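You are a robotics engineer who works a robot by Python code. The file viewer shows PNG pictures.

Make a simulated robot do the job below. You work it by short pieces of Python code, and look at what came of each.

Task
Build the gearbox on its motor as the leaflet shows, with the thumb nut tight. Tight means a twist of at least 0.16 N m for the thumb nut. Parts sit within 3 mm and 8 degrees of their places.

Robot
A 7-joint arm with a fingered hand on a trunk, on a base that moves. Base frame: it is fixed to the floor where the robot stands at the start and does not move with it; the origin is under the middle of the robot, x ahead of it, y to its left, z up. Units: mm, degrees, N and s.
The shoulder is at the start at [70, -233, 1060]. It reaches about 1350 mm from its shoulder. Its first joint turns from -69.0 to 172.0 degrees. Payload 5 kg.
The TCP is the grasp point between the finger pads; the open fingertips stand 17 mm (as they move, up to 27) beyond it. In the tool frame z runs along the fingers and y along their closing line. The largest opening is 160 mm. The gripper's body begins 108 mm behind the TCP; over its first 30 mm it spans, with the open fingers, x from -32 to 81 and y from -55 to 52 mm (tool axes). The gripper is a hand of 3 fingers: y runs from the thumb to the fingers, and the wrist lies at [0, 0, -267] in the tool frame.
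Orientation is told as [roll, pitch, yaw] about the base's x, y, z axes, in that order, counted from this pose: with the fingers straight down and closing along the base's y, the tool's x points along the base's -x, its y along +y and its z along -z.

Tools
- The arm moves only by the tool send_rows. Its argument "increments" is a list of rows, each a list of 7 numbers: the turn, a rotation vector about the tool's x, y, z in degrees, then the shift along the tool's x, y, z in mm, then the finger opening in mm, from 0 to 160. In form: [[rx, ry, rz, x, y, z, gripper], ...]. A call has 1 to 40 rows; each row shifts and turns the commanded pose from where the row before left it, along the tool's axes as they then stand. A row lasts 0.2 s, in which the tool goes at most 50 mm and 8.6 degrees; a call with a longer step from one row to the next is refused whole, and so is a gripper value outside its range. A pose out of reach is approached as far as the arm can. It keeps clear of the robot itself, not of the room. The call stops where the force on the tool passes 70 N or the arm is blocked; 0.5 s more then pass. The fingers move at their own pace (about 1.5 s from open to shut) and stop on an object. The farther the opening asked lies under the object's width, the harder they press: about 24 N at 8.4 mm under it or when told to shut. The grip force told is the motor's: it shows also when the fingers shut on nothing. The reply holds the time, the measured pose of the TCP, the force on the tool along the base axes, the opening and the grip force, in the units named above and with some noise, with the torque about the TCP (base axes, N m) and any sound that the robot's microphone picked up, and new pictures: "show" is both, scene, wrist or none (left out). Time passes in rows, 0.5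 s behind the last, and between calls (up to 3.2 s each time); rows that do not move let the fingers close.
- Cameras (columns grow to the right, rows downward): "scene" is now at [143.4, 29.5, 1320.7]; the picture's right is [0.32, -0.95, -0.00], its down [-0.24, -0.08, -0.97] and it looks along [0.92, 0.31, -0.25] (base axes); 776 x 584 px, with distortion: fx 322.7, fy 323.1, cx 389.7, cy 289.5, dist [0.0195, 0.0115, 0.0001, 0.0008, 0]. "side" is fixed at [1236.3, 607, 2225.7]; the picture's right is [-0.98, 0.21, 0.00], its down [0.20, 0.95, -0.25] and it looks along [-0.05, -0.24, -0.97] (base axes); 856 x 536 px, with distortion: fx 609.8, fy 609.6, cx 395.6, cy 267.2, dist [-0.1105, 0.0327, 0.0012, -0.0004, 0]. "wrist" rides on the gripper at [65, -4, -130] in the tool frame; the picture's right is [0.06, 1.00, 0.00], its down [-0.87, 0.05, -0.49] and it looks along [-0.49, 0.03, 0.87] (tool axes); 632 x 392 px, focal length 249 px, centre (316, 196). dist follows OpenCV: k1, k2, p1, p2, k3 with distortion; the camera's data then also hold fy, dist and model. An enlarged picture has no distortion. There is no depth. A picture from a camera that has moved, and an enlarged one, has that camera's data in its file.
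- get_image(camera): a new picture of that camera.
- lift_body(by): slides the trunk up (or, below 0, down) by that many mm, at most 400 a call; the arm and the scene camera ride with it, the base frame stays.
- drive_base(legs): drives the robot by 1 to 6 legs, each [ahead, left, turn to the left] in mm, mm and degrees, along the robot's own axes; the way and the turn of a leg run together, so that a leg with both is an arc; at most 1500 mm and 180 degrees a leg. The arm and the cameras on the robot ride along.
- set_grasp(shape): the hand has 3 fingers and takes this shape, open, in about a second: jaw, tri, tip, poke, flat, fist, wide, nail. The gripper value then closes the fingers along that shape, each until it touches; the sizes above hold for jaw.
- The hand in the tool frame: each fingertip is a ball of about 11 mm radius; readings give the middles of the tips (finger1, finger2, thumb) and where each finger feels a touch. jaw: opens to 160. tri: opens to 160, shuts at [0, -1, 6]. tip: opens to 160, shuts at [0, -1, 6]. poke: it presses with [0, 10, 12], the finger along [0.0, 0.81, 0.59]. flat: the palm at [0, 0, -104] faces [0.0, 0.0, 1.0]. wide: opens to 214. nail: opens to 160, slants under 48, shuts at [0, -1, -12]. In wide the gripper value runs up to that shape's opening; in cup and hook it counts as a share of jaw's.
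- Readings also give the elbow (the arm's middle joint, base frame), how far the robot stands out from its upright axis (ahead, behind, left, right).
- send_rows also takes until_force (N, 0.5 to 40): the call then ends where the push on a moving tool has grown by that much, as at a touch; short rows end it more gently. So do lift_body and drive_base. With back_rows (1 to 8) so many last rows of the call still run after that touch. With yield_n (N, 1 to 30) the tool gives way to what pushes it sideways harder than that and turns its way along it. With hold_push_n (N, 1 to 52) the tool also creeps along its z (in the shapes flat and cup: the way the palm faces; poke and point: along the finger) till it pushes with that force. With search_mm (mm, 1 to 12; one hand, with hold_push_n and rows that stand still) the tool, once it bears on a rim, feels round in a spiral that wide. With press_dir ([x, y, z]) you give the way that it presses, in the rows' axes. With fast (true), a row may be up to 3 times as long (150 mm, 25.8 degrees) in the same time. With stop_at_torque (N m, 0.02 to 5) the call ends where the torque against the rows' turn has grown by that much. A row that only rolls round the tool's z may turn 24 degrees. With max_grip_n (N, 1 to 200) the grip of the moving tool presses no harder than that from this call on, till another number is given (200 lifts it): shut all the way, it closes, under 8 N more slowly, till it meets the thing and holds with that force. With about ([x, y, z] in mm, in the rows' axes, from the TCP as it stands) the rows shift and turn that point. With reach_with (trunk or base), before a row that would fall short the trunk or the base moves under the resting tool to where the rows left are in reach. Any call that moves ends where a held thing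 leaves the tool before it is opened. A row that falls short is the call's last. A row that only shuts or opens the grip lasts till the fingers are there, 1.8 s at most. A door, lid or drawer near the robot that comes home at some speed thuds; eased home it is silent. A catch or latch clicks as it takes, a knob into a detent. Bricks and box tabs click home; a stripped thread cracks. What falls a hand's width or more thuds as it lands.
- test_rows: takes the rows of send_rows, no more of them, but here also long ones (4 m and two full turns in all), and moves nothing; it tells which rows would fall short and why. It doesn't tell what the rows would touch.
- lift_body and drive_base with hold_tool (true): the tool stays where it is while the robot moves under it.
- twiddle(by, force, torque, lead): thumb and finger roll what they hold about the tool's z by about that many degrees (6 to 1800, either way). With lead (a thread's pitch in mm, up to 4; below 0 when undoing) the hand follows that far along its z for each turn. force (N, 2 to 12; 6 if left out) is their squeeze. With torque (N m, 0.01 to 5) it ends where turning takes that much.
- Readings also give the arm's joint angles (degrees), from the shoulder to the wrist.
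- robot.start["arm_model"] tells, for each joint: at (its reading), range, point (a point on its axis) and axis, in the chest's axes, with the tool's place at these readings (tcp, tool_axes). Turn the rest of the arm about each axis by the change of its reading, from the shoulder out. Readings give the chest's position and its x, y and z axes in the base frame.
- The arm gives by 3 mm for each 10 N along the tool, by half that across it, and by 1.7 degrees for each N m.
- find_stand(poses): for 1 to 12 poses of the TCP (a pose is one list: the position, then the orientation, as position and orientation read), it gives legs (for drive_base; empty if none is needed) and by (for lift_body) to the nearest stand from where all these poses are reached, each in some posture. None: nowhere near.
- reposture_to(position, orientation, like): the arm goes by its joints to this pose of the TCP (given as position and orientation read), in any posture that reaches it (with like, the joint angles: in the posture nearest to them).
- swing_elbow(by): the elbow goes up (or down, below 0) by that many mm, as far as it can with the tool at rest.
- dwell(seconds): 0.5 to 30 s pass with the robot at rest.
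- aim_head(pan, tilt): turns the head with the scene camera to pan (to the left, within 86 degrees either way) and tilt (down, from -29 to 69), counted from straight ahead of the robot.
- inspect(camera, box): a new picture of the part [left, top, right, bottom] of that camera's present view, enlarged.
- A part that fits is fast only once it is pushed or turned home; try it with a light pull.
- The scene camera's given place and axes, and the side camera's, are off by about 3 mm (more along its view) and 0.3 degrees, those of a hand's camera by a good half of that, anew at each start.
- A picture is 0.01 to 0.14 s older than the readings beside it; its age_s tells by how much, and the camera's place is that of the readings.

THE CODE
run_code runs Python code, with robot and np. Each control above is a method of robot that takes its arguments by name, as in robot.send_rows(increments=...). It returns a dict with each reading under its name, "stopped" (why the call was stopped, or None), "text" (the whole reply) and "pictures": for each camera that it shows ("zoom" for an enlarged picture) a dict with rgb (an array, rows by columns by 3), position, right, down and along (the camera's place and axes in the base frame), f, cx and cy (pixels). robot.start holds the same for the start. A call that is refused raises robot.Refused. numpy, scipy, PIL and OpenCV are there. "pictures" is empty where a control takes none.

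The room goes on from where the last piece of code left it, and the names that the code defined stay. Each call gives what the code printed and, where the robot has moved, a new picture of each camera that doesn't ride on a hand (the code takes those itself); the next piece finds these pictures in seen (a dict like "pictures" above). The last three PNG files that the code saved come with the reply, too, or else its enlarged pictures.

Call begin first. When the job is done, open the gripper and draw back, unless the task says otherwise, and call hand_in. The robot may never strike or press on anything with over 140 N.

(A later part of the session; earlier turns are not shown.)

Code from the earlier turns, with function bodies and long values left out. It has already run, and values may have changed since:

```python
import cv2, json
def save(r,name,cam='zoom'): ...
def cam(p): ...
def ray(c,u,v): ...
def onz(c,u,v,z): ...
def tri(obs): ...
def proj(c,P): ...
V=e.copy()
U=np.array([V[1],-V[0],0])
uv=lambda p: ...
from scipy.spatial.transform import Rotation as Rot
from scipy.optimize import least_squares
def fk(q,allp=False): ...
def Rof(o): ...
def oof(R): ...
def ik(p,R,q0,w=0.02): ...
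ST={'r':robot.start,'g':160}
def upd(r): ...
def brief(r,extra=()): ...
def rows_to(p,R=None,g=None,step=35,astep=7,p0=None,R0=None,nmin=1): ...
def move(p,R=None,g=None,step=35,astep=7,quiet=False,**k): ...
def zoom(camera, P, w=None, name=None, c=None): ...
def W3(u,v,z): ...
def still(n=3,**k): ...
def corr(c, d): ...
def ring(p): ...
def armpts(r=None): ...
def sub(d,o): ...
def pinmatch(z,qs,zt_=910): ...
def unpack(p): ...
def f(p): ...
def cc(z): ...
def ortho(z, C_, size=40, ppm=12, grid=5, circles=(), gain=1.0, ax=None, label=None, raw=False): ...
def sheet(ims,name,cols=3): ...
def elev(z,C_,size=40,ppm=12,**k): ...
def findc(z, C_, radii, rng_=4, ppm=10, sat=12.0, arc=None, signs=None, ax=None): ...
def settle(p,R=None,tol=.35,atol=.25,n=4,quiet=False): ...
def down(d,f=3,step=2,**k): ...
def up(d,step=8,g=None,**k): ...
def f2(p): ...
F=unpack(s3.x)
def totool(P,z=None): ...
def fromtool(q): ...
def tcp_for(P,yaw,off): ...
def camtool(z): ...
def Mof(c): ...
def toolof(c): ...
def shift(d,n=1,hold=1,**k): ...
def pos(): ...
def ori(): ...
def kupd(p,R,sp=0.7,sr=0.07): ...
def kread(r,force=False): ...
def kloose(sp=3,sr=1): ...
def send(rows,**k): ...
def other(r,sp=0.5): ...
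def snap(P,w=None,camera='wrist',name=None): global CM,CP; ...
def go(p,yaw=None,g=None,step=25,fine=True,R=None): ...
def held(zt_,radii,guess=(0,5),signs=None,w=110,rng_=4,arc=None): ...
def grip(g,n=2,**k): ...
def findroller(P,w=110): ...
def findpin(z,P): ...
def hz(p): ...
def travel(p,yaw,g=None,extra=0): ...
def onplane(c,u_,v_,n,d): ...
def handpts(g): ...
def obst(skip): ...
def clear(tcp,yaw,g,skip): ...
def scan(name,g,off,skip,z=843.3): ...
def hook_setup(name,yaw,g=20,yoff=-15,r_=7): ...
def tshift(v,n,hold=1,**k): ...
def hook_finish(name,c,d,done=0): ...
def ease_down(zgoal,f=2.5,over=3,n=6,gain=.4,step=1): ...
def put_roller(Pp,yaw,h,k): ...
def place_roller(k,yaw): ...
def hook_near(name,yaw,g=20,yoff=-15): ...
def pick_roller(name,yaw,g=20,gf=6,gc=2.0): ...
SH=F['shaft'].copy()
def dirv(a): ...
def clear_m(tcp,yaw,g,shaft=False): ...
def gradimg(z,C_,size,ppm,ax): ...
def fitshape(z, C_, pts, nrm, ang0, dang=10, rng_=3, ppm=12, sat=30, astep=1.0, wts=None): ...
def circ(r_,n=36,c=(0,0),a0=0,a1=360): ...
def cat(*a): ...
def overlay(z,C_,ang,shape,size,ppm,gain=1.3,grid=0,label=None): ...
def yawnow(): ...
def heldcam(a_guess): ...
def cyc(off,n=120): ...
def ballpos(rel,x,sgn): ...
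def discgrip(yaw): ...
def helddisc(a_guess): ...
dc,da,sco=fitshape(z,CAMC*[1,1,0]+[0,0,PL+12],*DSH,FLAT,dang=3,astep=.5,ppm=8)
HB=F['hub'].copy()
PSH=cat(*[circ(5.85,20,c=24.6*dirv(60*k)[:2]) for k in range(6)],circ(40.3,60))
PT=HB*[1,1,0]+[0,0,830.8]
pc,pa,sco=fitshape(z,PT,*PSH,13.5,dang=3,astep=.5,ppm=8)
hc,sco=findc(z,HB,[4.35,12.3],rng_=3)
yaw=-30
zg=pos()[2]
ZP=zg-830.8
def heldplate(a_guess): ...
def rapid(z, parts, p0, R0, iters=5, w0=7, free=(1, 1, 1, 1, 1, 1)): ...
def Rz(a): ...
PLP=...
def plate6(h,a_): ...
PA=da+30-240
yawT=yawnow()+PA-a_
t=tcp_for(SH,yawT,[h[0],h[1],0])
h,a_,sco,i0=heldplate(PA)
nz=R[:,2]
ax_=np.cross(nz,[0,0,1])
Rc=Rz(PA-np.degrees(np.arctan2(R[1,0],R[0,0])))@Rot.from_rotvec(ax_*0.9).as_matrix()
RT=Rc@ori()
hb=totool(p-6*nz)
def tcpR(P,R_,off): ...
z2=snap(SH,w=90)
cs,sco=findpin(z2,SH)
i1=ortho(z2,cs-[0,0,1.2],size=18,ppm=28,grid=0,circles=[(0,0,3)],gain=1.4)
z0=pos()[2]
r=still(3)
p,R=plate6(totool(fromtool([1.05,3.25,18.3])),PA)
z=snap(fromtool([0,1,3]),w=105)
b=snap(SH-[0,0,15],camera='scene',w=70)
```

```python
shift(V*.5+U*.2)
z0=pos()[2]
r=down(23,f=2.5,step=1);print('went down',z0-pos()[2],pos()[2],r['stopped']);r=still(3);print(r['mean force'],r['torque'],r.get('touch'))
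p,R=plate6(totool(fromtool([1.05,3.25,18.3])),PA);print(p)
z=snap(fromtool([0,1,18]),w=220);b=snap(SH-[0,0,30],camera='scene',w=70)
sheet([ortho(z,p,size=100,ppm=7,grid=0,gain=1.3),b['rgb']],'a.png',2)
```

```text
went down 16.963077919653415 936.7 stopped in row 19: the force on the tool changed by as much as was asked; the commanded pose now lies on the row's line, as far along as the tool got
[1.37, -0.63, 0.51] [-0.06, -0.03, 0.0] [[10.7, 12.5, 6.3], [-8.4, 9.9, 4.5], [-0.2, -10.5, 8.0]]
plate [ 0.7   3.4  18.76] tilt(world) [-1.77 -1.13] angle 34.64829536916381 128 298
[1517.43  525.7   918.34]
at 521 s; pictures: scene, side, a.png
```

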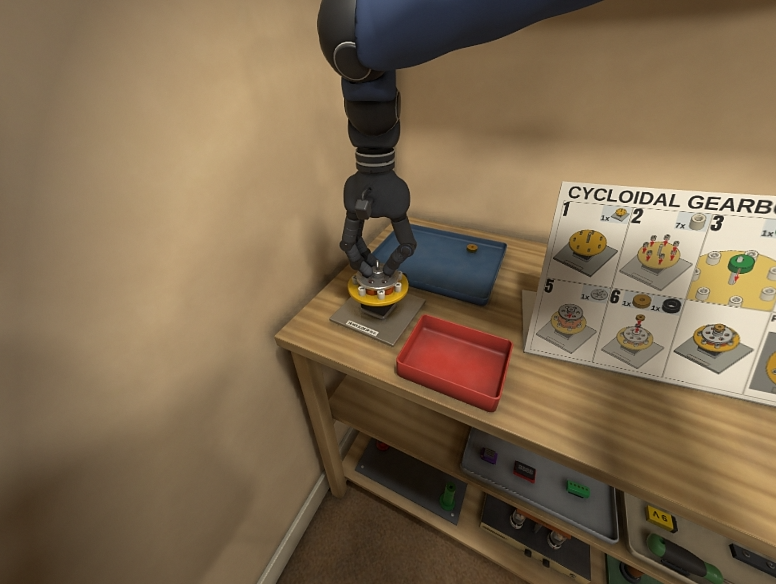

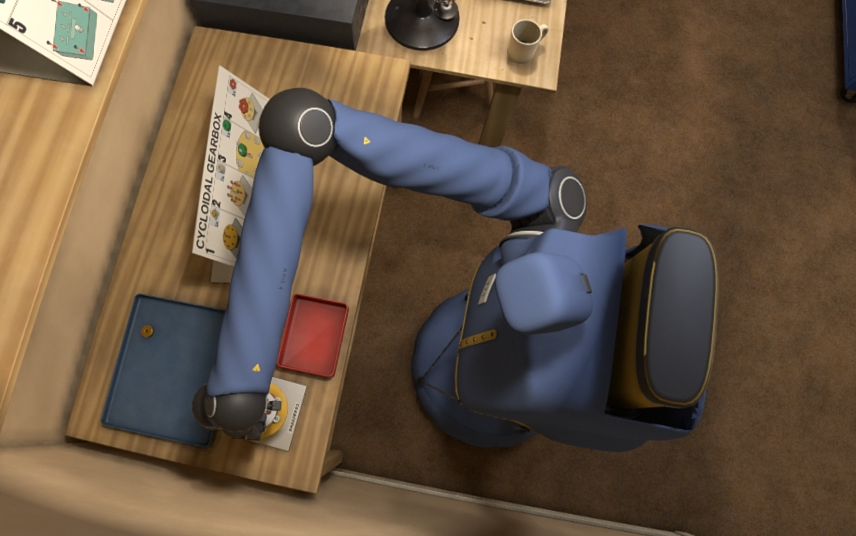

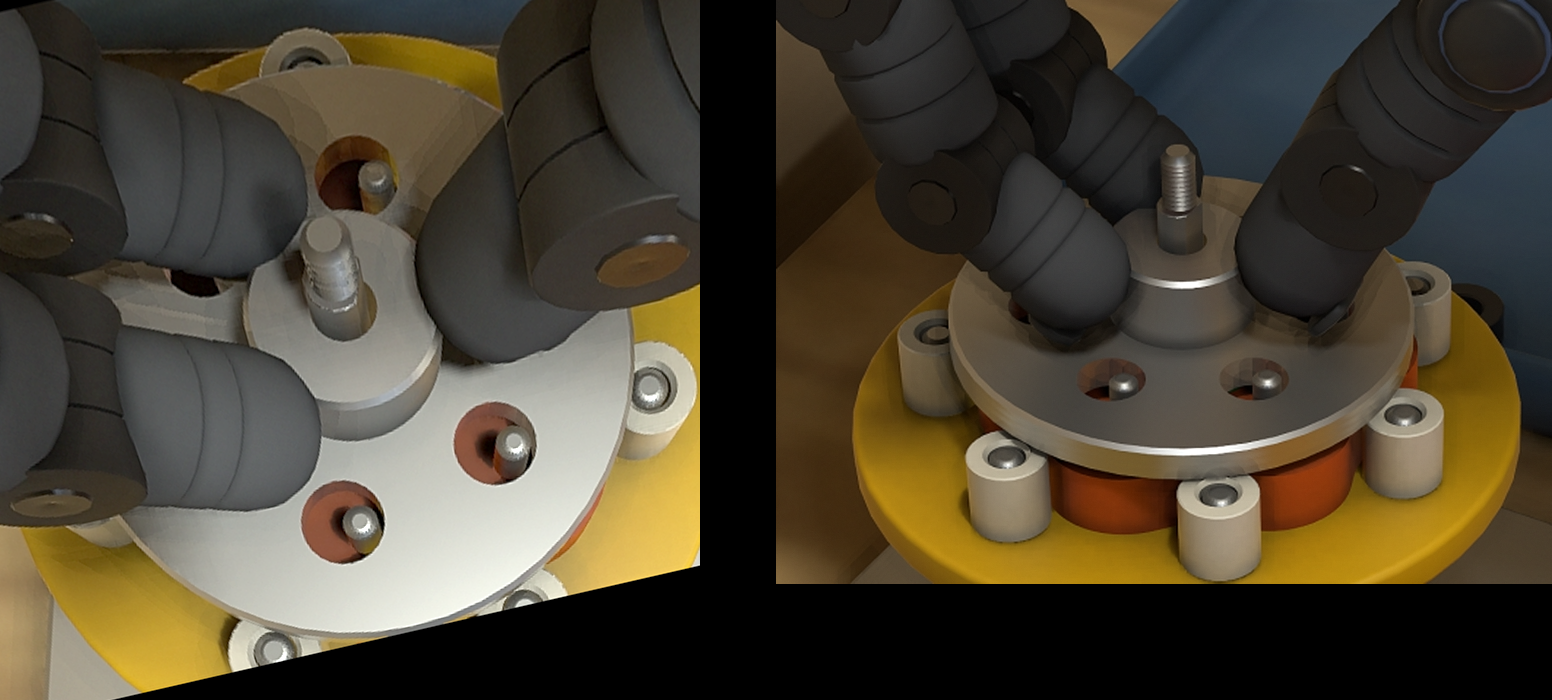

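```python
r=grip(23,3);brief(r,['touch','mean force'])
up(4,step=1);grip(30,1);up(16,step=4)
go(tcp_for(SH,-23,[55,-4,0])*[1,1,0]+[0,0,980],-23,g=50,step=12) if pos()[2]>975 else None
go([*pos()[:2],980],fine=False)
go(tcp_for(SH,-23,[55,-4,0])*[1,1,0]+[0,0,980],-23,g=50)
z=snap(SH-[0,0,35],w=270);p,R,n,N=rapid(z,PLP,SH*[1,1,0]+[0,0,916.7],Rz(PA));print(p-SH,p[2],np.degrees(R[:2,2]),np.degrees(np.arctan2(R[1,0],R[0,0])),n,N)
b=snap(SH-[0,0,30],camera='scene',w=70)
sheet([ortho(z,p,size=110,ppm=7,grid=0,gain=1.),b['rgb']],'a.png',2)
SP=F['spacer']*[1,1,0]+[0,0,832.8]
go(tcp_for(SP,-23,[30,-4,0])*[1,1,0]+[0,0,980],-23,g=50,fine=False)
go(tcp_for(SP,-23,[60,-4,40]),-23)
za=snap(SP,w=105)
go(tcp_for(SP,-23,[0,-4,40]),-23)
zb=snap(SP,w=105)
for zz_ in (831,832,833,834,835):
    q=SP*[1,1,0]+[0,0,zz_];ca,sa=findc(za,q,[8.9,4.3],rng_=3);cb,sb=findc(zb,q,[8.9,4.3],rng_=3);print(zz_,ca-q,cb-q,round(sa,2),round(sb,2))
sheet([ortho(za,SP,size=50,ppm=14,gain=1.6),ortho(zb,SP,size=50,ppm=14,gain=1.6)],'b.png')
```

```text
time_s=522.7 | position=[1517.6, 522.5, 936.7] | orientation=[-0.5, 1.1, -14.2] | contact_force=[0.6, 1.1, 0.3] | torque=[-0.01, 0.0, 0.0] | opening=22.3 | gripper_force=0.1 | stopped=None | touch=None | mean force=[0.66, -0.1, 0.31]
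[ -0.87  -0.09 -35.38] 915.6445496909489 [-0.12  0.15] 35.97867728957681 234 298
831 [1.68 0.37 0.  ] [ 2.71 -0.28  0.  ] 0.65 0.49
832 [1.64 0.28 0.  ] [ 2.39 -0.26  0.  ] 0.65 0.52
833 [1.64 0.28 0.  ] [ 2.02 -0.1   0.  ] 0.64 0.54
834 [1.77 0.33 0.  ] [1.69 0.15 0.  ] 0.62 0.57
835 [1.77 0.33 0.  ] [1.33 0.3  0.  ] 0.62 0.59
at 533 s; pictures: scene, side, a.png, b.png
```

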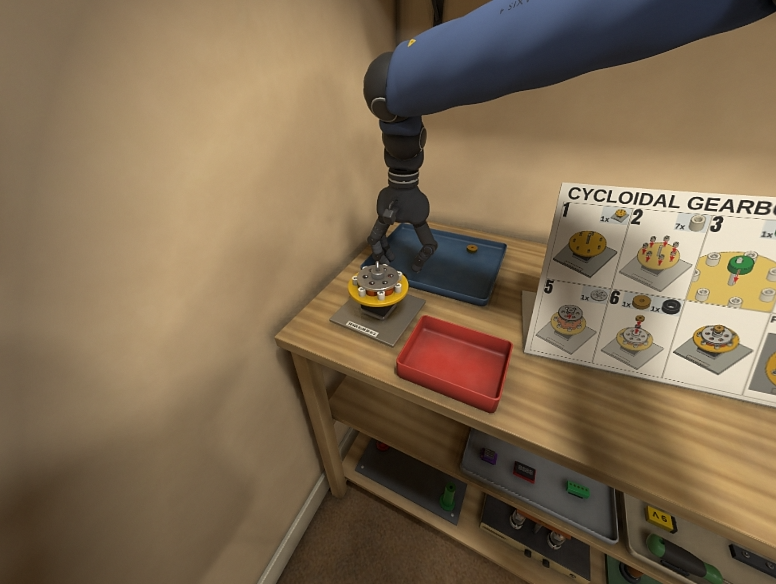

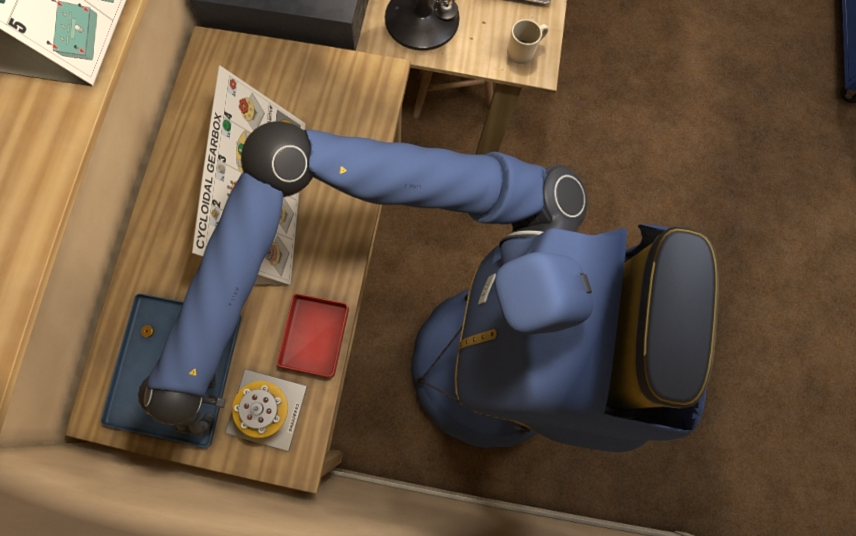

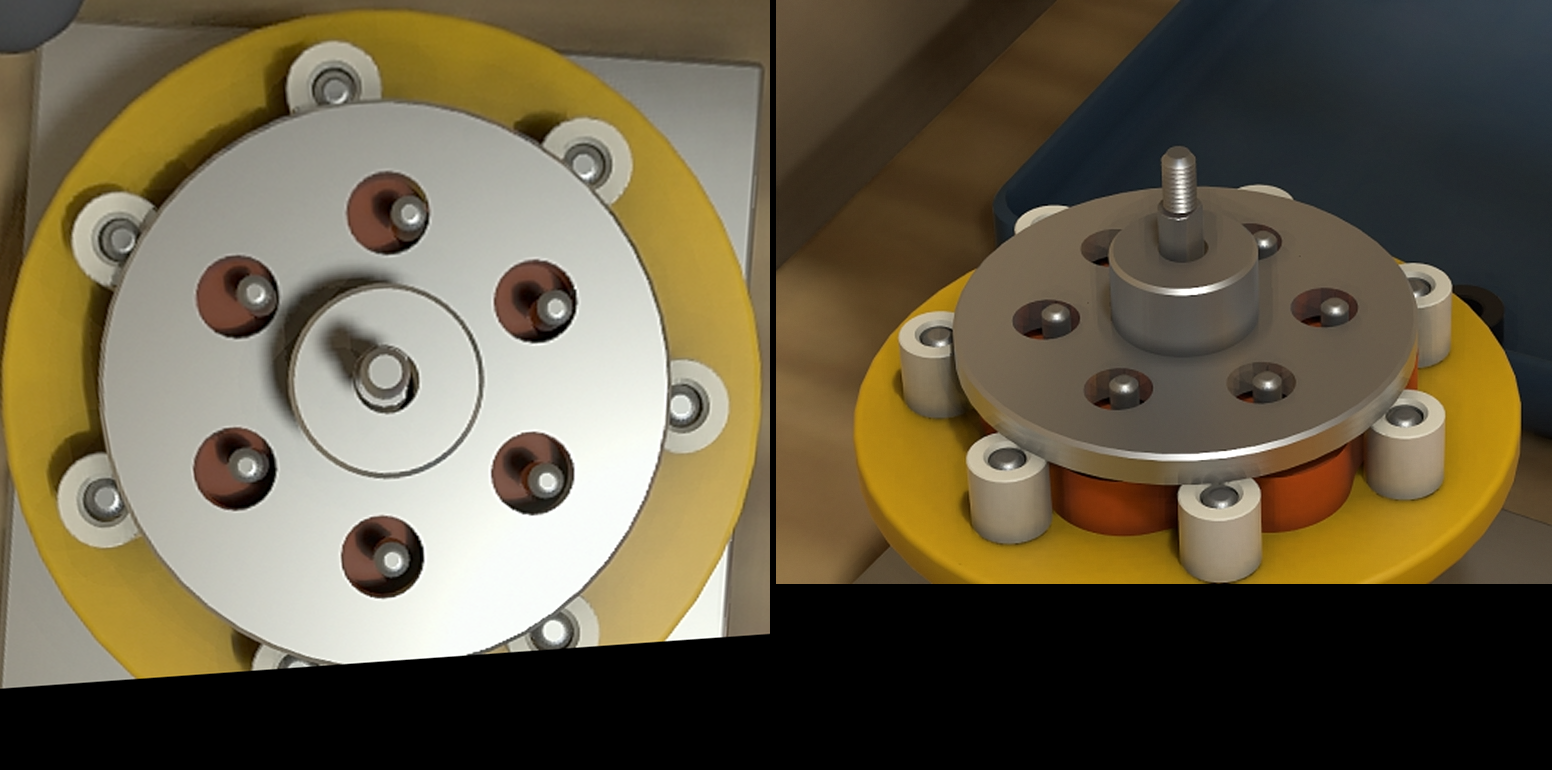

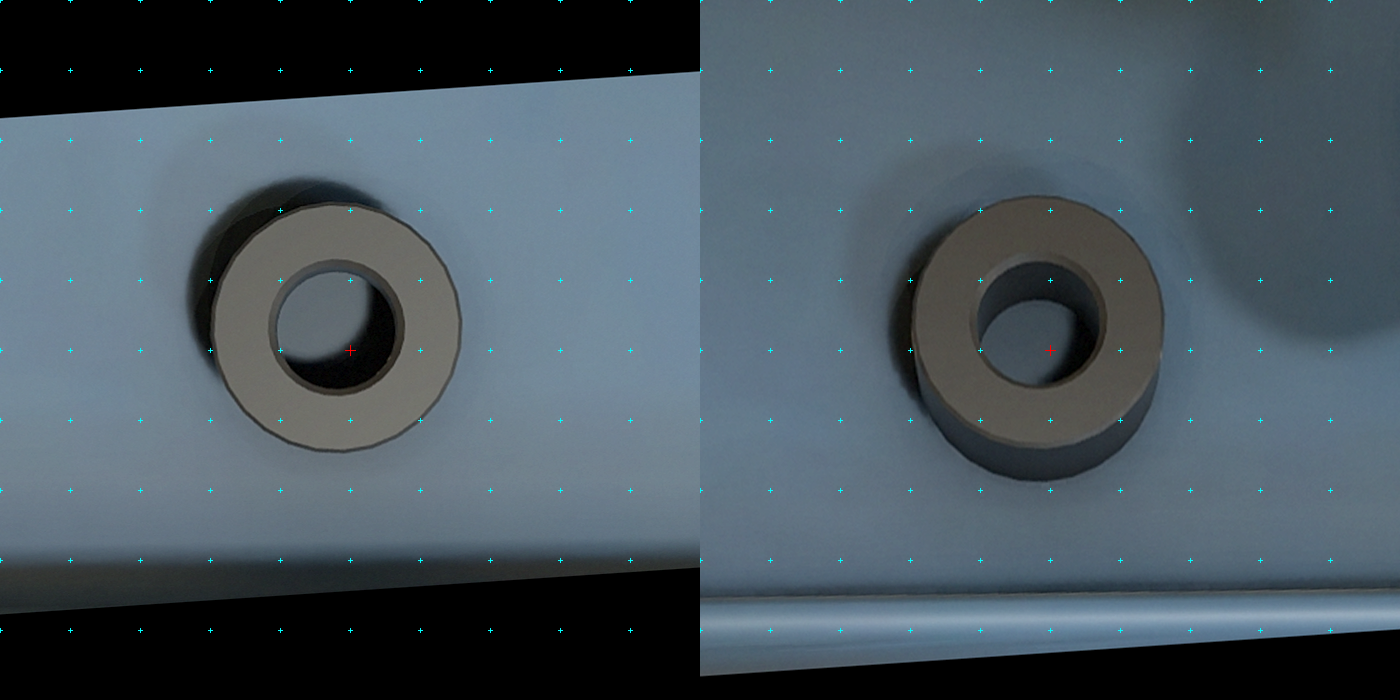

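```python
def findsp(P,w=105,rng_=4):
    z=snap(P,w=w);c,sco=findc(z,P,[8.85,4.75,4.3],rng_=rng_);return c,sco,z
SP=SP+[1.7,.2,.2]
yaw=-85
go(tcp_for(SP,-23,[-10,-4,50]),-23,g=20,fine=False)
go(tcp_for(SP,yaw,[0,-17,50]),yaw,g=20,fine=False)
go(tcp_for(SP,yaw,[0,-2,40]),yaw,g=20) if False else None
print(ST['r']['joint angles'])
t=tcp_for(SP,yaw,[0,-17,0]);t[2]=866;r=send(rows_to(t,step=3),until_force=2);print(r['stopped'])
z=snap(SP,w=140);b=snap(SP+[0,0,30],camera='scene',w=90)
r=down(17,f=1.5,step=.8);print('tcp z',pos()[2],r['stopped'] is not None,r.get('touch'))
r=still(3);print(r['mean force'],r.get('touch'))
z2=snap(SP,w=140)
sheet([z['rgb'],b['rgb'],z2['rgb']],'a.png',2)
```

```text
[120.2, -9.8, -109.9, 78.6, -70.7, 33.7, 150.6]
None
tcp z 850.8 True [None, None, [0.2, -23.2, 18.9]]
[0.37, -0.12, 1.67] [None, None, [0.0, -23.5, 18.4]]
at 543 s; pictures: scene, side, a.png
```

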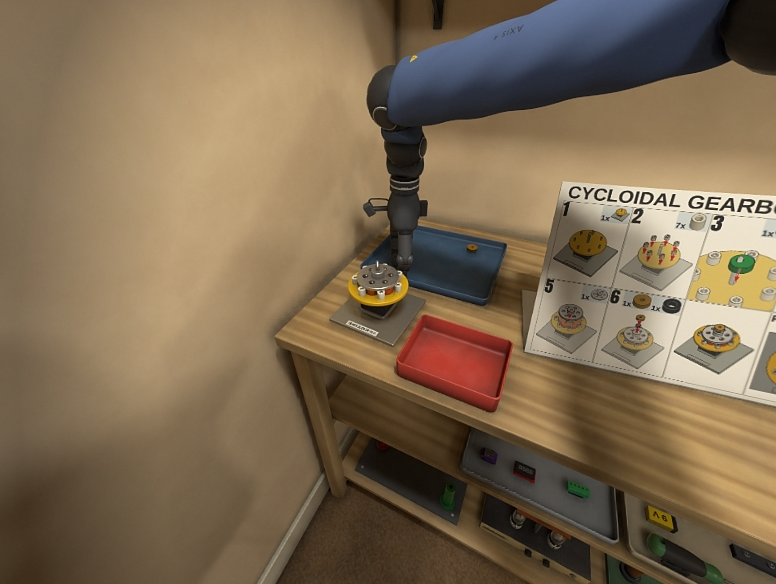

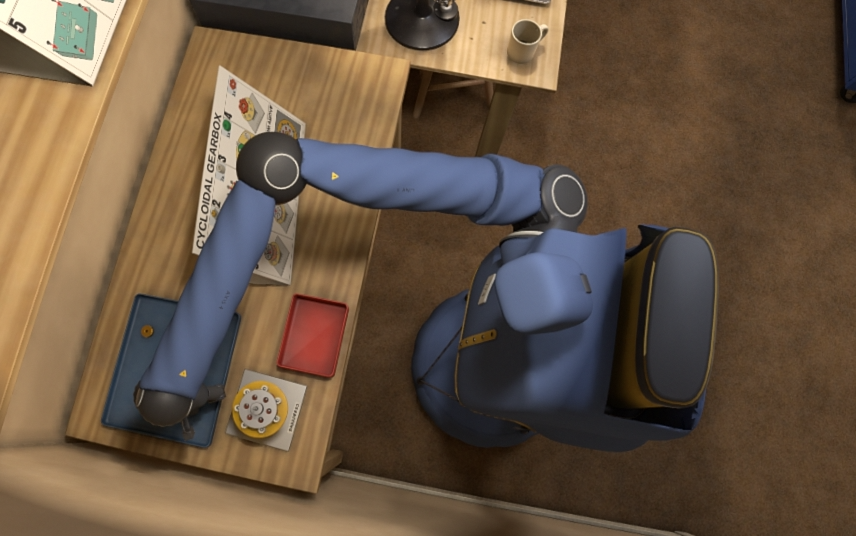

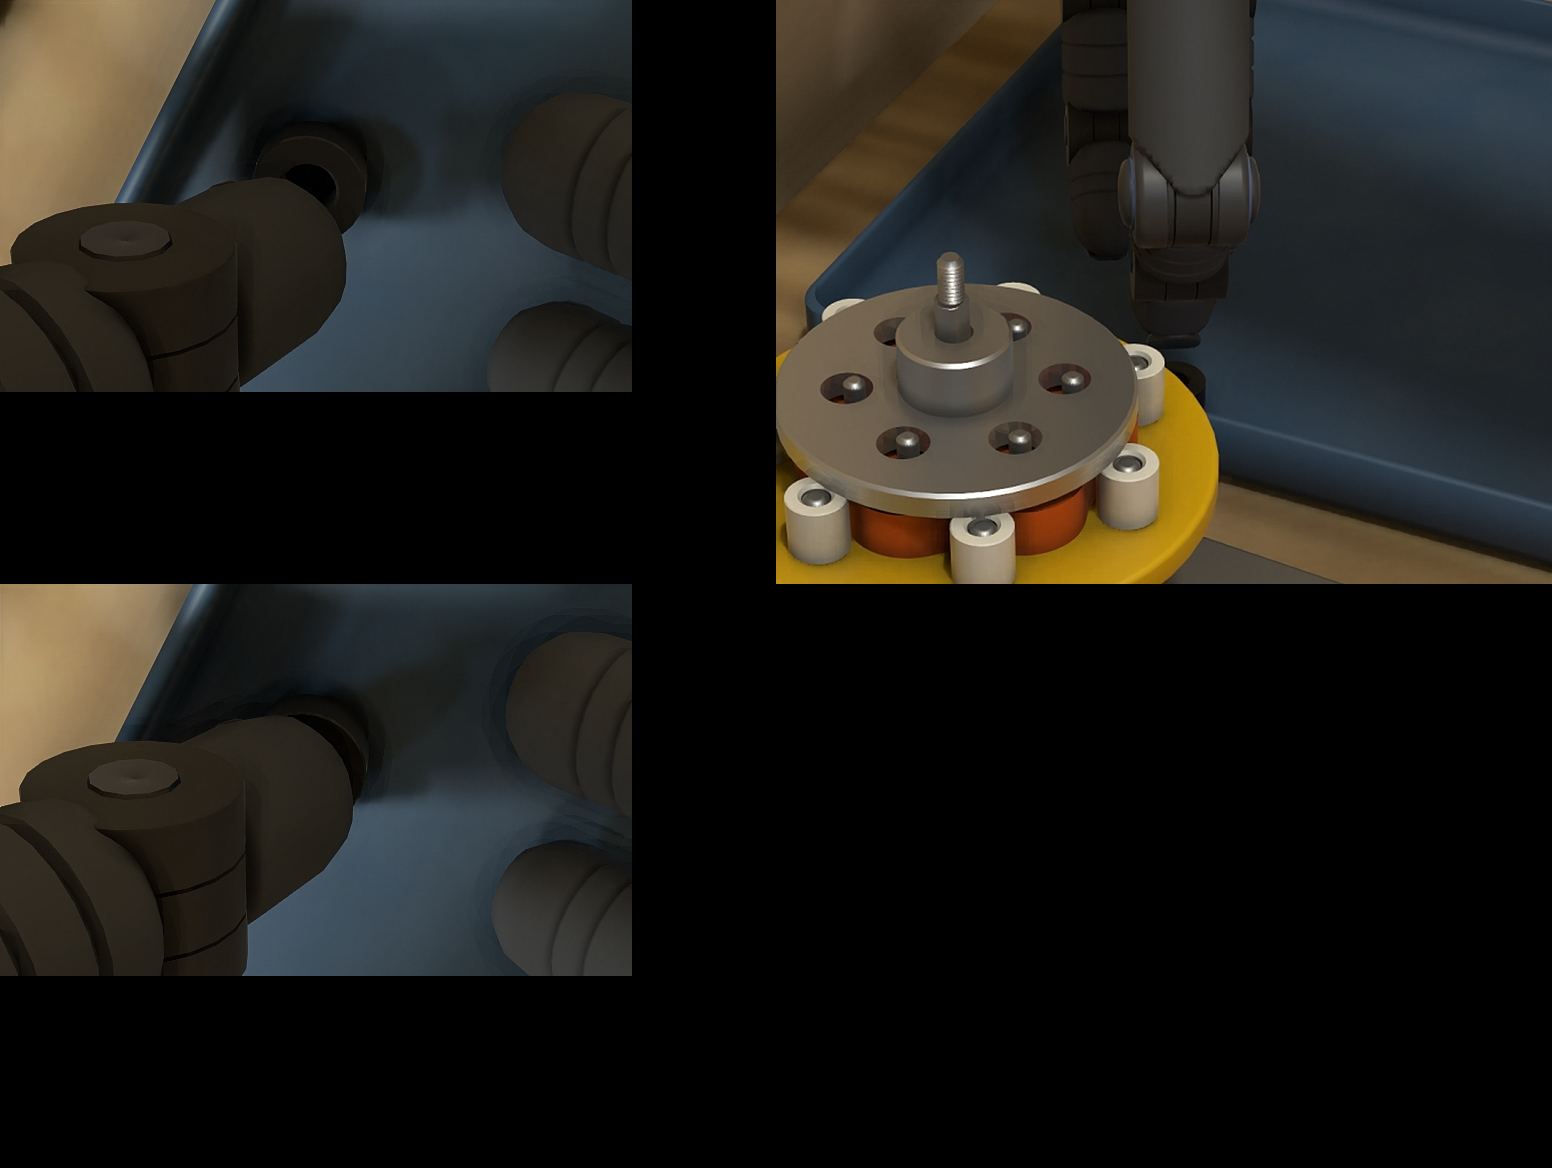

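```python
r=shift(U*14+V*5,n=10,hold=3);print(r['mean force'],r.get('touch'))
z1=snap(fromtool([0,-17,18]),w=140)
r=shift(U*45-V*10,n=30,hold=3);print(r['mean force'],r.get('touch'))
z2=snap(fromtool([0,-17,18]),w=140)
P=fromtool([0,-17,18]);P[2]=833
up(5,step=1);tshift([0,-17,-14],4)
c,sco,z=findsp(P,w=140,rng_=8);print(c-P,sco,uv(c))
sheet([z1['rgb'],z2['rgb'],z['rgb']],'a.png',3)
```

```text
[0.19, 0.02, 0.64] [None, None, [-3.1, -25.1, 19.6]]
[0.05, 0.17, 0.03] [None, None, [1.0, -23.9, 19.0]]
[-4.15  8.62  0.  ] 0.10554761674573714 [1370.8  1082.31  833.  ]
at 555 s; pictures: scene, side, a.png
```

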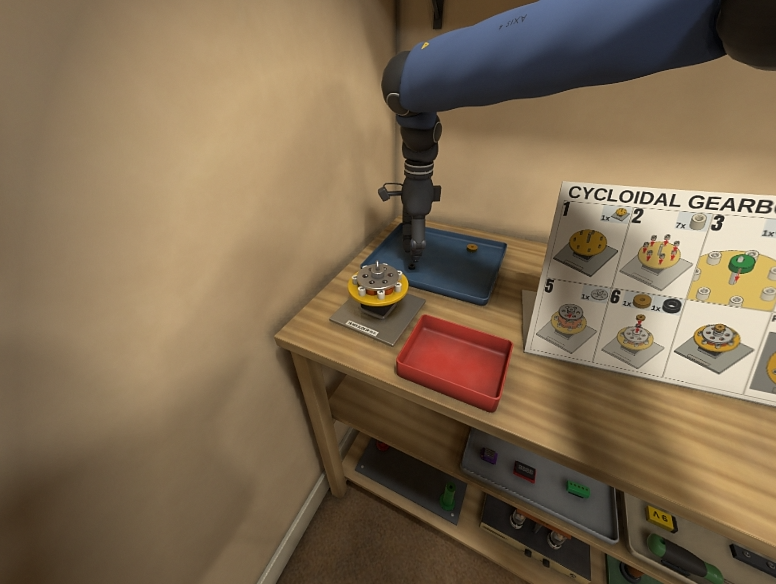

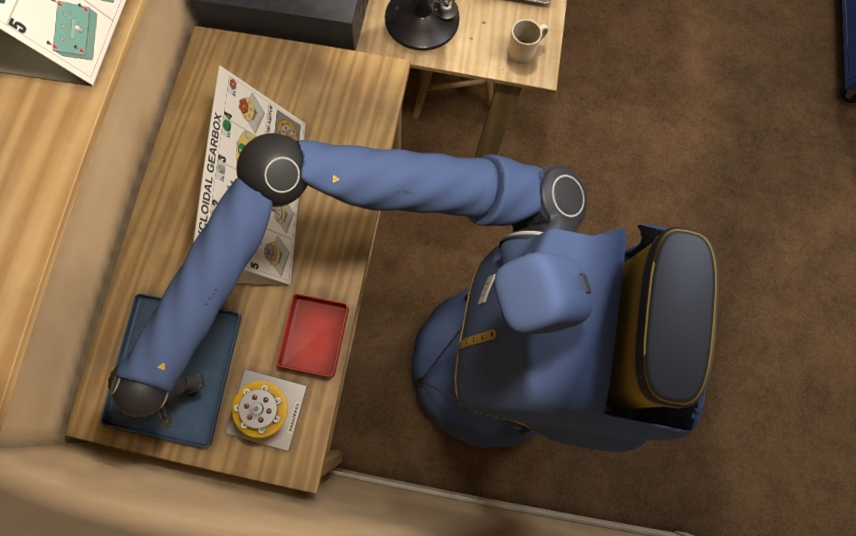

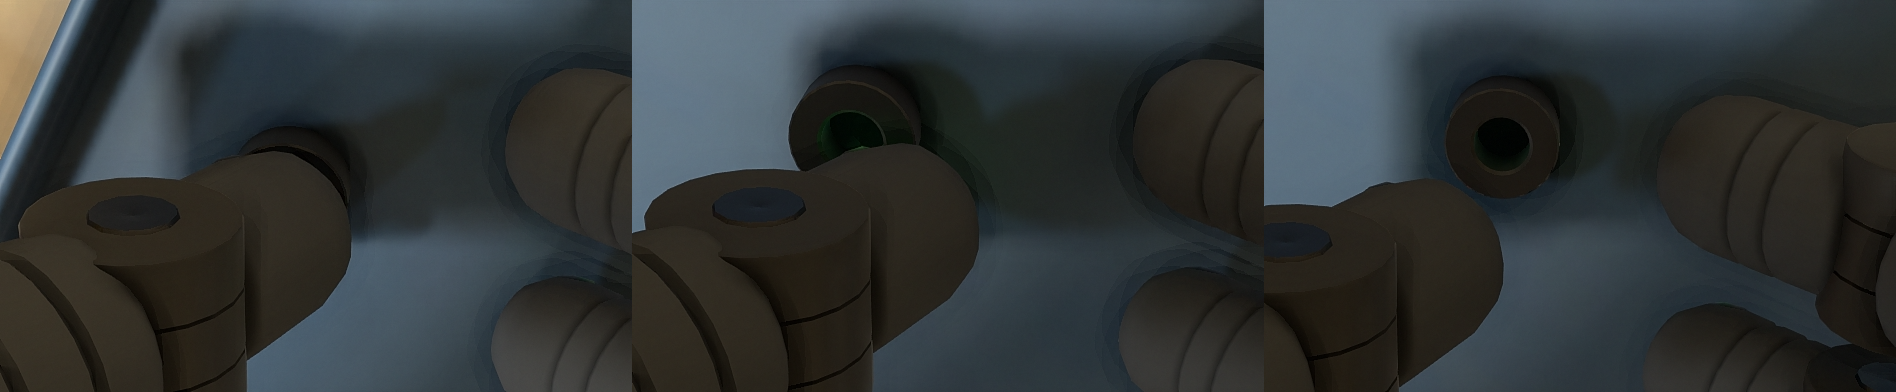

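```python
P=onz(cc(z),1503-1264,143,833);print(uv(P))
go([*pos()[:2],900],fine=False);go(tcp_for(P,-23,[0,0,60]),-23)
r=other(robot.set_grasp(shape='nail'));ST['g']=160
r=grip(28,2);print(r['fingertips'])
go(tcp_for(P,-23,[0,2,30]),-23)
c,sco,z=findsp(P);print(c-P,sco);SP=c
t=tcp_for(c,-23,[0,2.5,0]);t[2]=838;r=send(rows_to(t,step=3),until_force=2);print(r['stopped'],pos())
r=down(20,f=2.5,step=1);print('floor at',pos()[2],r.get('touch'),r['fingertips'])
z1=snap(SP,w=140);b1=snap(SP,camera='scene',w=60)
sheet([z1['rgb'],b1['rgb']],'a.png')
```

```text
[1365.08 1076.03  833.  ]
[[15.1, 24.9, -12.1], [-15.2, 25.1, -12.1], [-0.2, -25.6, -12.9]]
[0.01 1.3  0.  ] 0.4389384076667359
None [1676.59  453.44  837.98]
floor at 822.5 [None, [-12.1, 17.7, -0.4], None] [[15.2, 23.8, -11.6], [-15.2, 25.1, -12.1], [-0.2, -25.6, -12.9]]
at 570 s; pictures: scene, side, a.png
```

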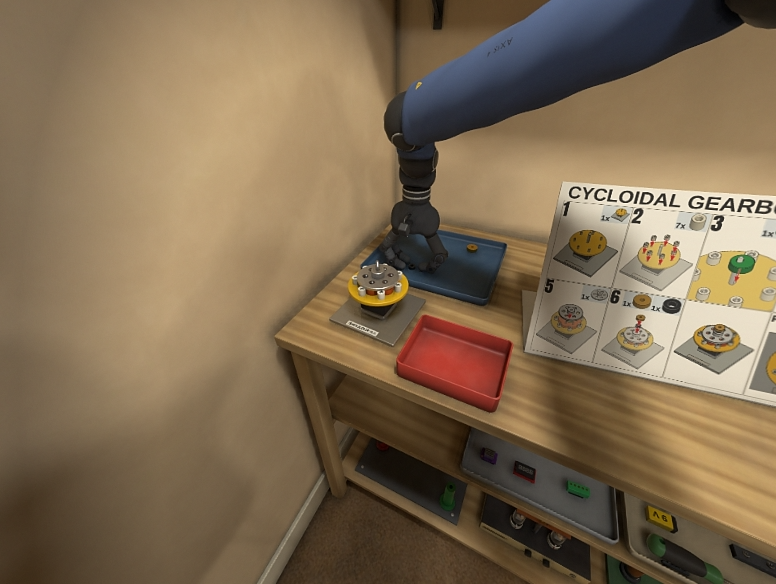

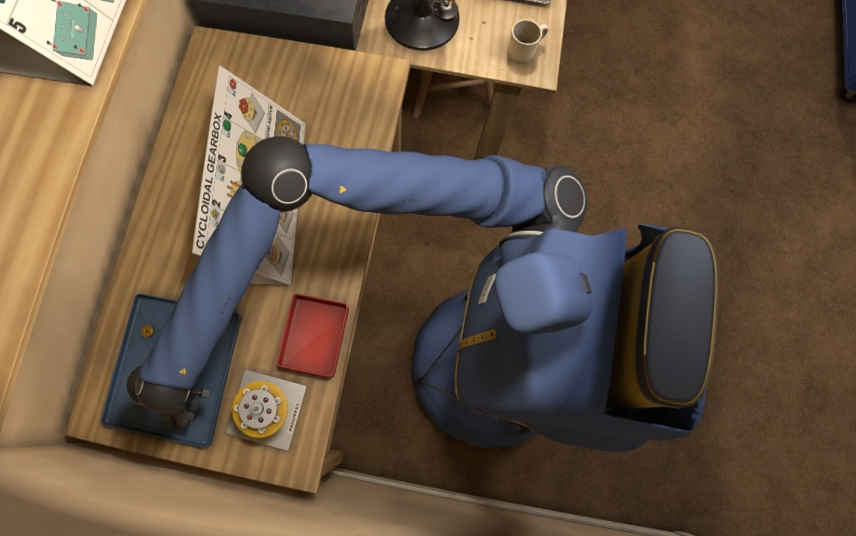

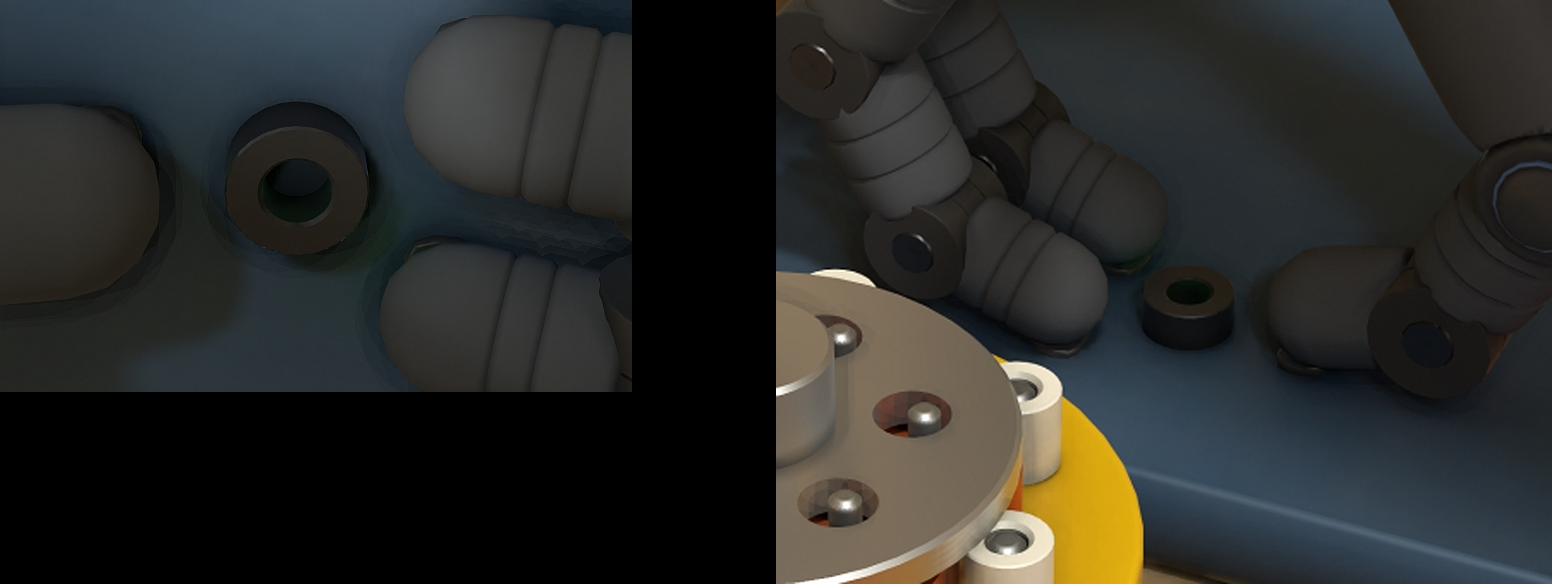

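```python
r=send([[0,0,0,0,0,0,2]]*4,max_grip_n=5,hold_push_n=2);r=still(3);brief(r,['touch','fingertips','mean force']);print(pos())
z0=snap(SP,w=105)
r=up(6,step=2);r=still(3);brief(r,['touch','fingertips','mean force'])
ZS=-8.5
h,sco,z,i0=held(ZS,[8.85,4.75,4.3],guess=(0,4));print(h,sco)
r=still(15);h,sco,z,i1=held(ZS,[8.85,4.75,4.3],guess=(0,4));print(h,sco);brief(r,['touch','fingertips'])
b1=snap(fromtool([0,3,-4]),camera='scene',w=45)
sheet([z0['rgb'],b1['rgb'],np.hstack([i0,i1])],'a.png',2)
```

```text
time_s=572.5 | position=[1676.5, 454.1, 822.4] | orientation=[0.2, -0.2, -23.0] | contact_force=[0.3, 0.5, 2.3] | torque=[0.0, -0.01, -0.01] | opening=5.2 | gripper_force=5.2 | stopped=None | touch=[[8.4, 6.5, -10.0], [-6.3, 6.3, -10.4], [0.2, -7.0, -9.3]] | fingertips=[[14.7, 11.0, -12.4], [-15.1, 11.0, -12.3], [0.4, -16.0, -14.0]] | mean force=[-0.4, -0.12, 1.28]
[1676.6  454.   822.4]
time_s=574.5 | position=[1675.7, 452.5, 827.0] | orientation=[0.2, -0.2, -23.0] | contact_force=[-1.2, -0.5, 0.9] | torque=[0.02, 0.01, 0.01] | opening=0.0 | gripper_force=5.5 | stopped=None | touch=[[8.4, 5.2, -2.8], [-9.0, 4.4, -3.9], [0.6, -5.0, -3.4]] | fingertips=[[14.4, 6.0, -12.3], [-15.2, 6.5, -11.7], [-0.5, -12.0, -13.9]] | mean force=[-0.07, -0.17, 0.09]
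[ 1.2  4.7 -8.5] 0.20517797101252452
[ 1.7  7.  -8.5] 0.1697276368842484
time_s=577.6 | position=[1675.7, 452.5, 827.0] | orientation=[0.2, -0.2, -23.0] | contact_force=[-0.2, -0.7, 0.8] | torque=[-0.01, 0.0, -0.01] | opening=0.0 | gripper_force=4.7 | stopped=None | touch=[[8.9, 5.2, -4.3], [-9.5, 5.4, -4.5], None] | fingertips=[[15.3, 4.7, -12.6], [-15.1, 5.8, -11.7], [0.2, -9.6, -14.0]]
at 578 s; pictures: scene, side, a.png
```

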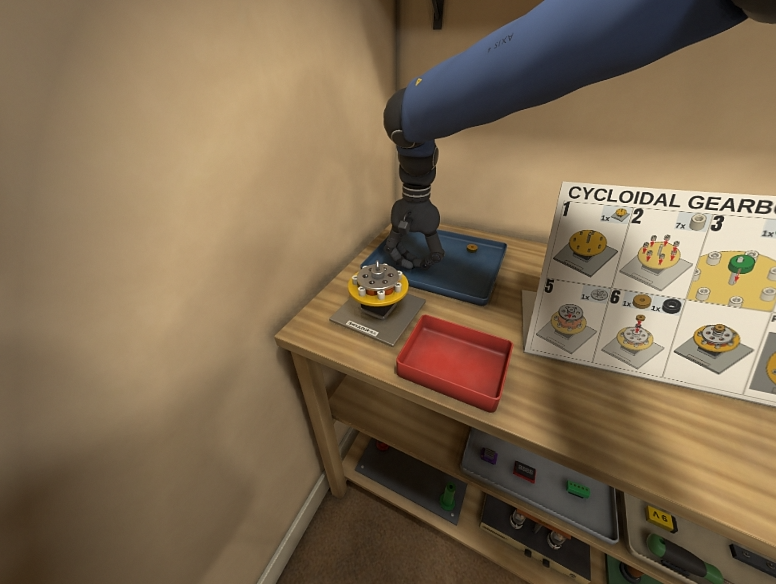

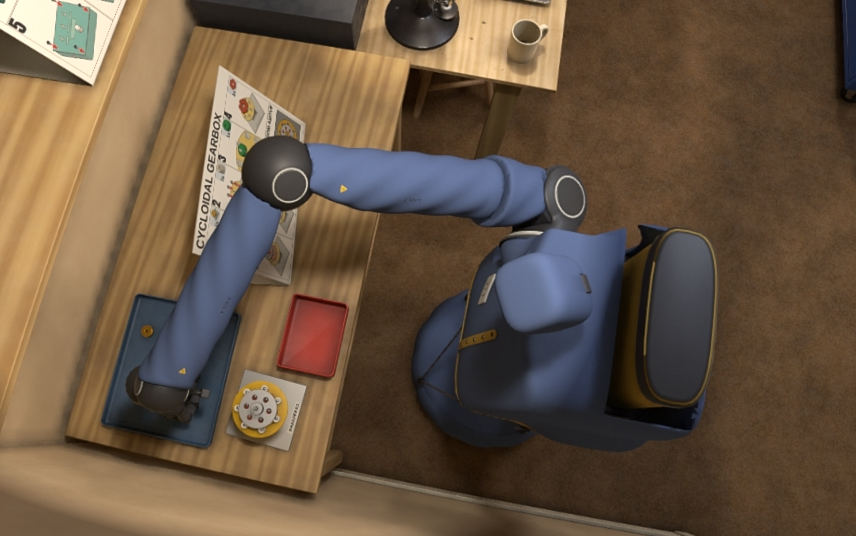

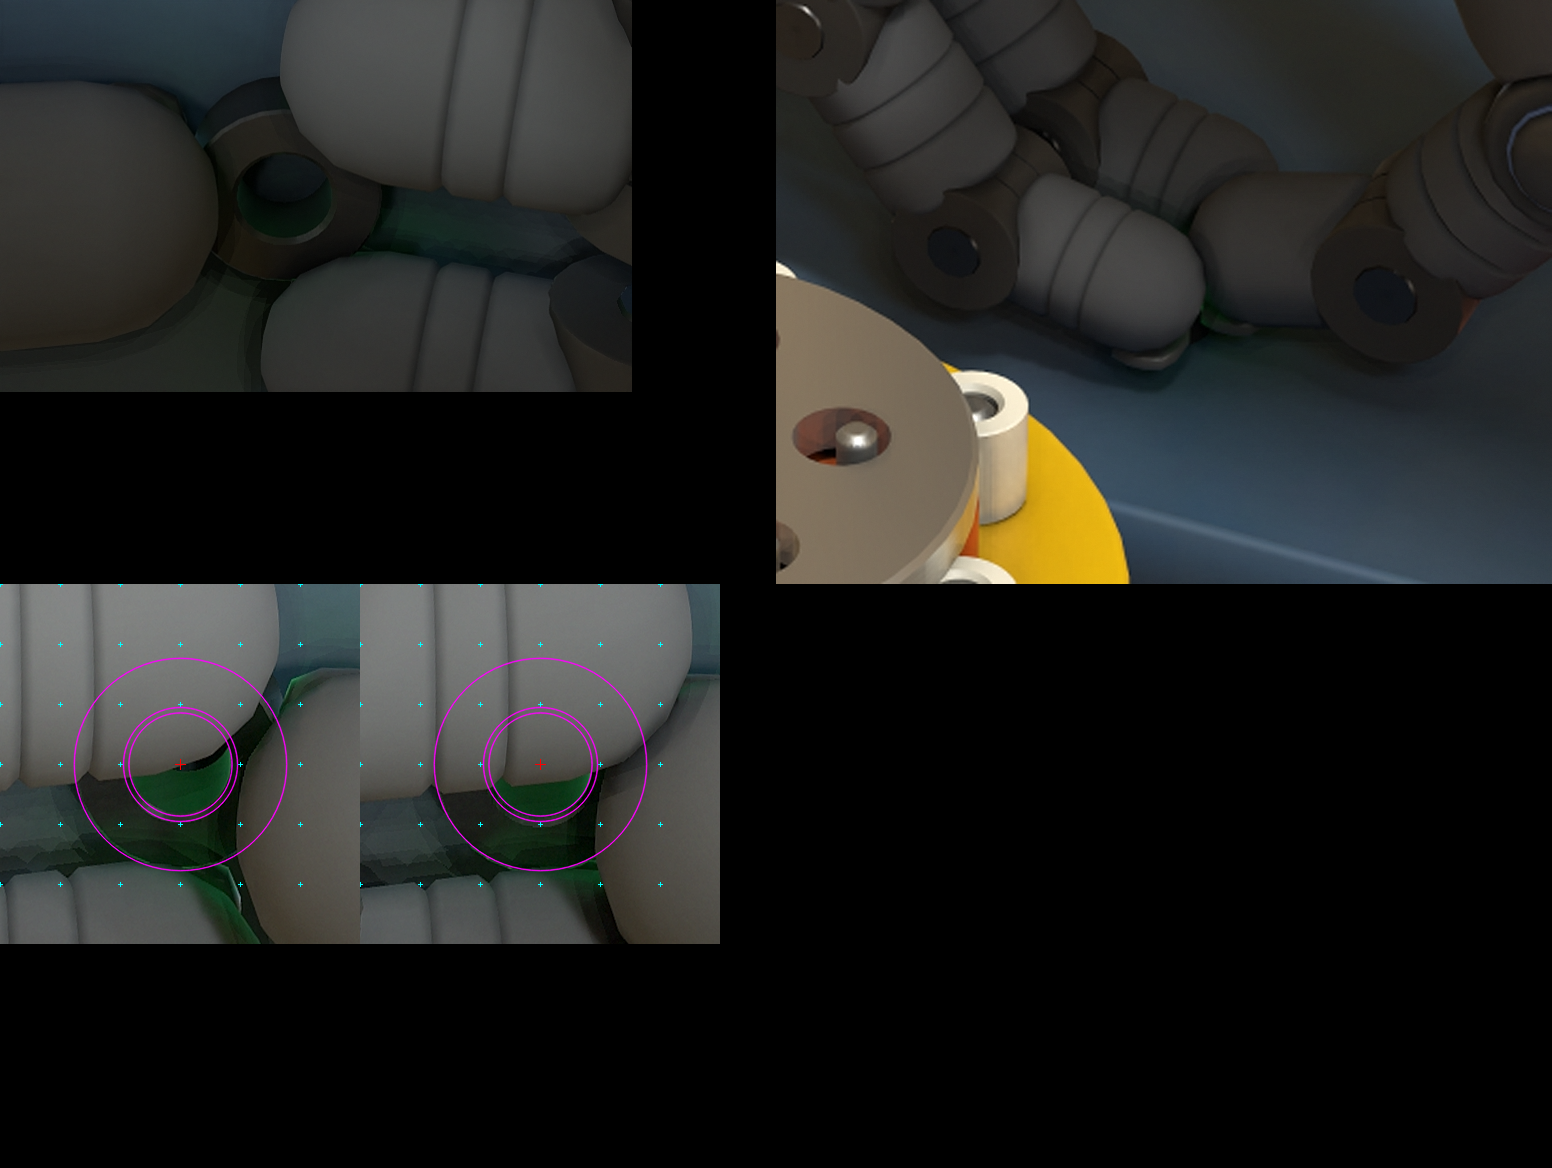

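```python
grip(22,2);up(25,step=5);still(1)
c,sco,z=findsp(SP,rng_=7);print(c-SP,sco);SP=c;i0=ortho(z,c,size=30,circles=[(0,0,9)],gain=1.8)
t=tcp_for(c,-23,[0,2.5,0]);t[2]=831;r=send(rows_to(t,Rof([0,0,-23]),step=3),until_force=2);print(r['stopped'],pos())
r=down(12,f=2.5,step=1);print('floor at',pos()[2],r.get('touch'),r['fingertips'])
r=grip(12,1,max_grip_n=12);r=still(3);brief(r,['touch','fingertips','mean force'])
r=grip(7.5,1);r=still(3);brief(r,['touch','fingertips','mean force'])
z0=snap(SP,w=105)
r=up(5,step=1.5);r=still(3);brief(r,['touch','fingertips','mean force'])
h,sco,z,i1=held(ZS,[8.85,4.75,4.3],guess=(0,3));print(h,sco)
sheet([z0['rgb'],z['rgb'],np.hstack([i0,i1])],'a.png',2)
```

```text
[1.99 4.15 0.  ] 0.019655549797784357
None [1678.76  457.74  831.02]
floor at 830.7 [None, [-8.8, 20.1, -2.1], None] [[14.6, 21.6, -12.1], [-15.4, 21.3, -11.5], [-0.1, -23.2, -13.1]]
time_s=585.8 | position=[1679.3, 458.8, 829.7] | orientation=[0.2, -0.2, -23.0] | contact_force=[-0.3, -0.1, 0.7] | torque=[-0.01, -0.07, 0.03] | opening=11.6 | gripper_force=0.0 | stopped=None | touch=[None, [-9.5, 18.2, -2.6], None] | fingertips=[[15.0, 16.2, -12.0], [-14.7, 15.5, -12.3], [-0.4, -17.5, -13.3]] | mean force=[0.09, -0.14, 1.09]
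time_s=587.3 | position=[1678.8, 457.9, 828.8] | orientation=[0.1, -0.2, -23.0] | contact_force=[0.5, -0.2, 0.7] | torque=[0.04, 0.02, -0.01] | opening=7.1 | gripper_force=0.0 | stopped=None | touch=None | fingertips=[[15.0, 14.2, -12.2], [-15.3, 13.7, -12.2], [0.2, -15.9, -13.1]] | mean force=[0.19, 0.28, 0.05]
time_s=589.0 | position=[1679.2, 458.3, 832.8] | orientation=[0.1, -0.2, -23.0] | contact_force=[0.0, -0.3, -0.8] | torque=[0.02, 0.05, 0.01] | opening=7.1 | gripper_force=0.0 | stopped=None | touch=None | fingertips=[[15.0, 14.2, -12.2], [-15.3, 13.7, -12.2], [0.2, -15.9, -13.1]] | mean force=[-0.28, 0.17, -0.07]
[ 2.4  4.5 -8.5] 0.08630754140325135
at 589 s; pictures: scene, side, a.png
```

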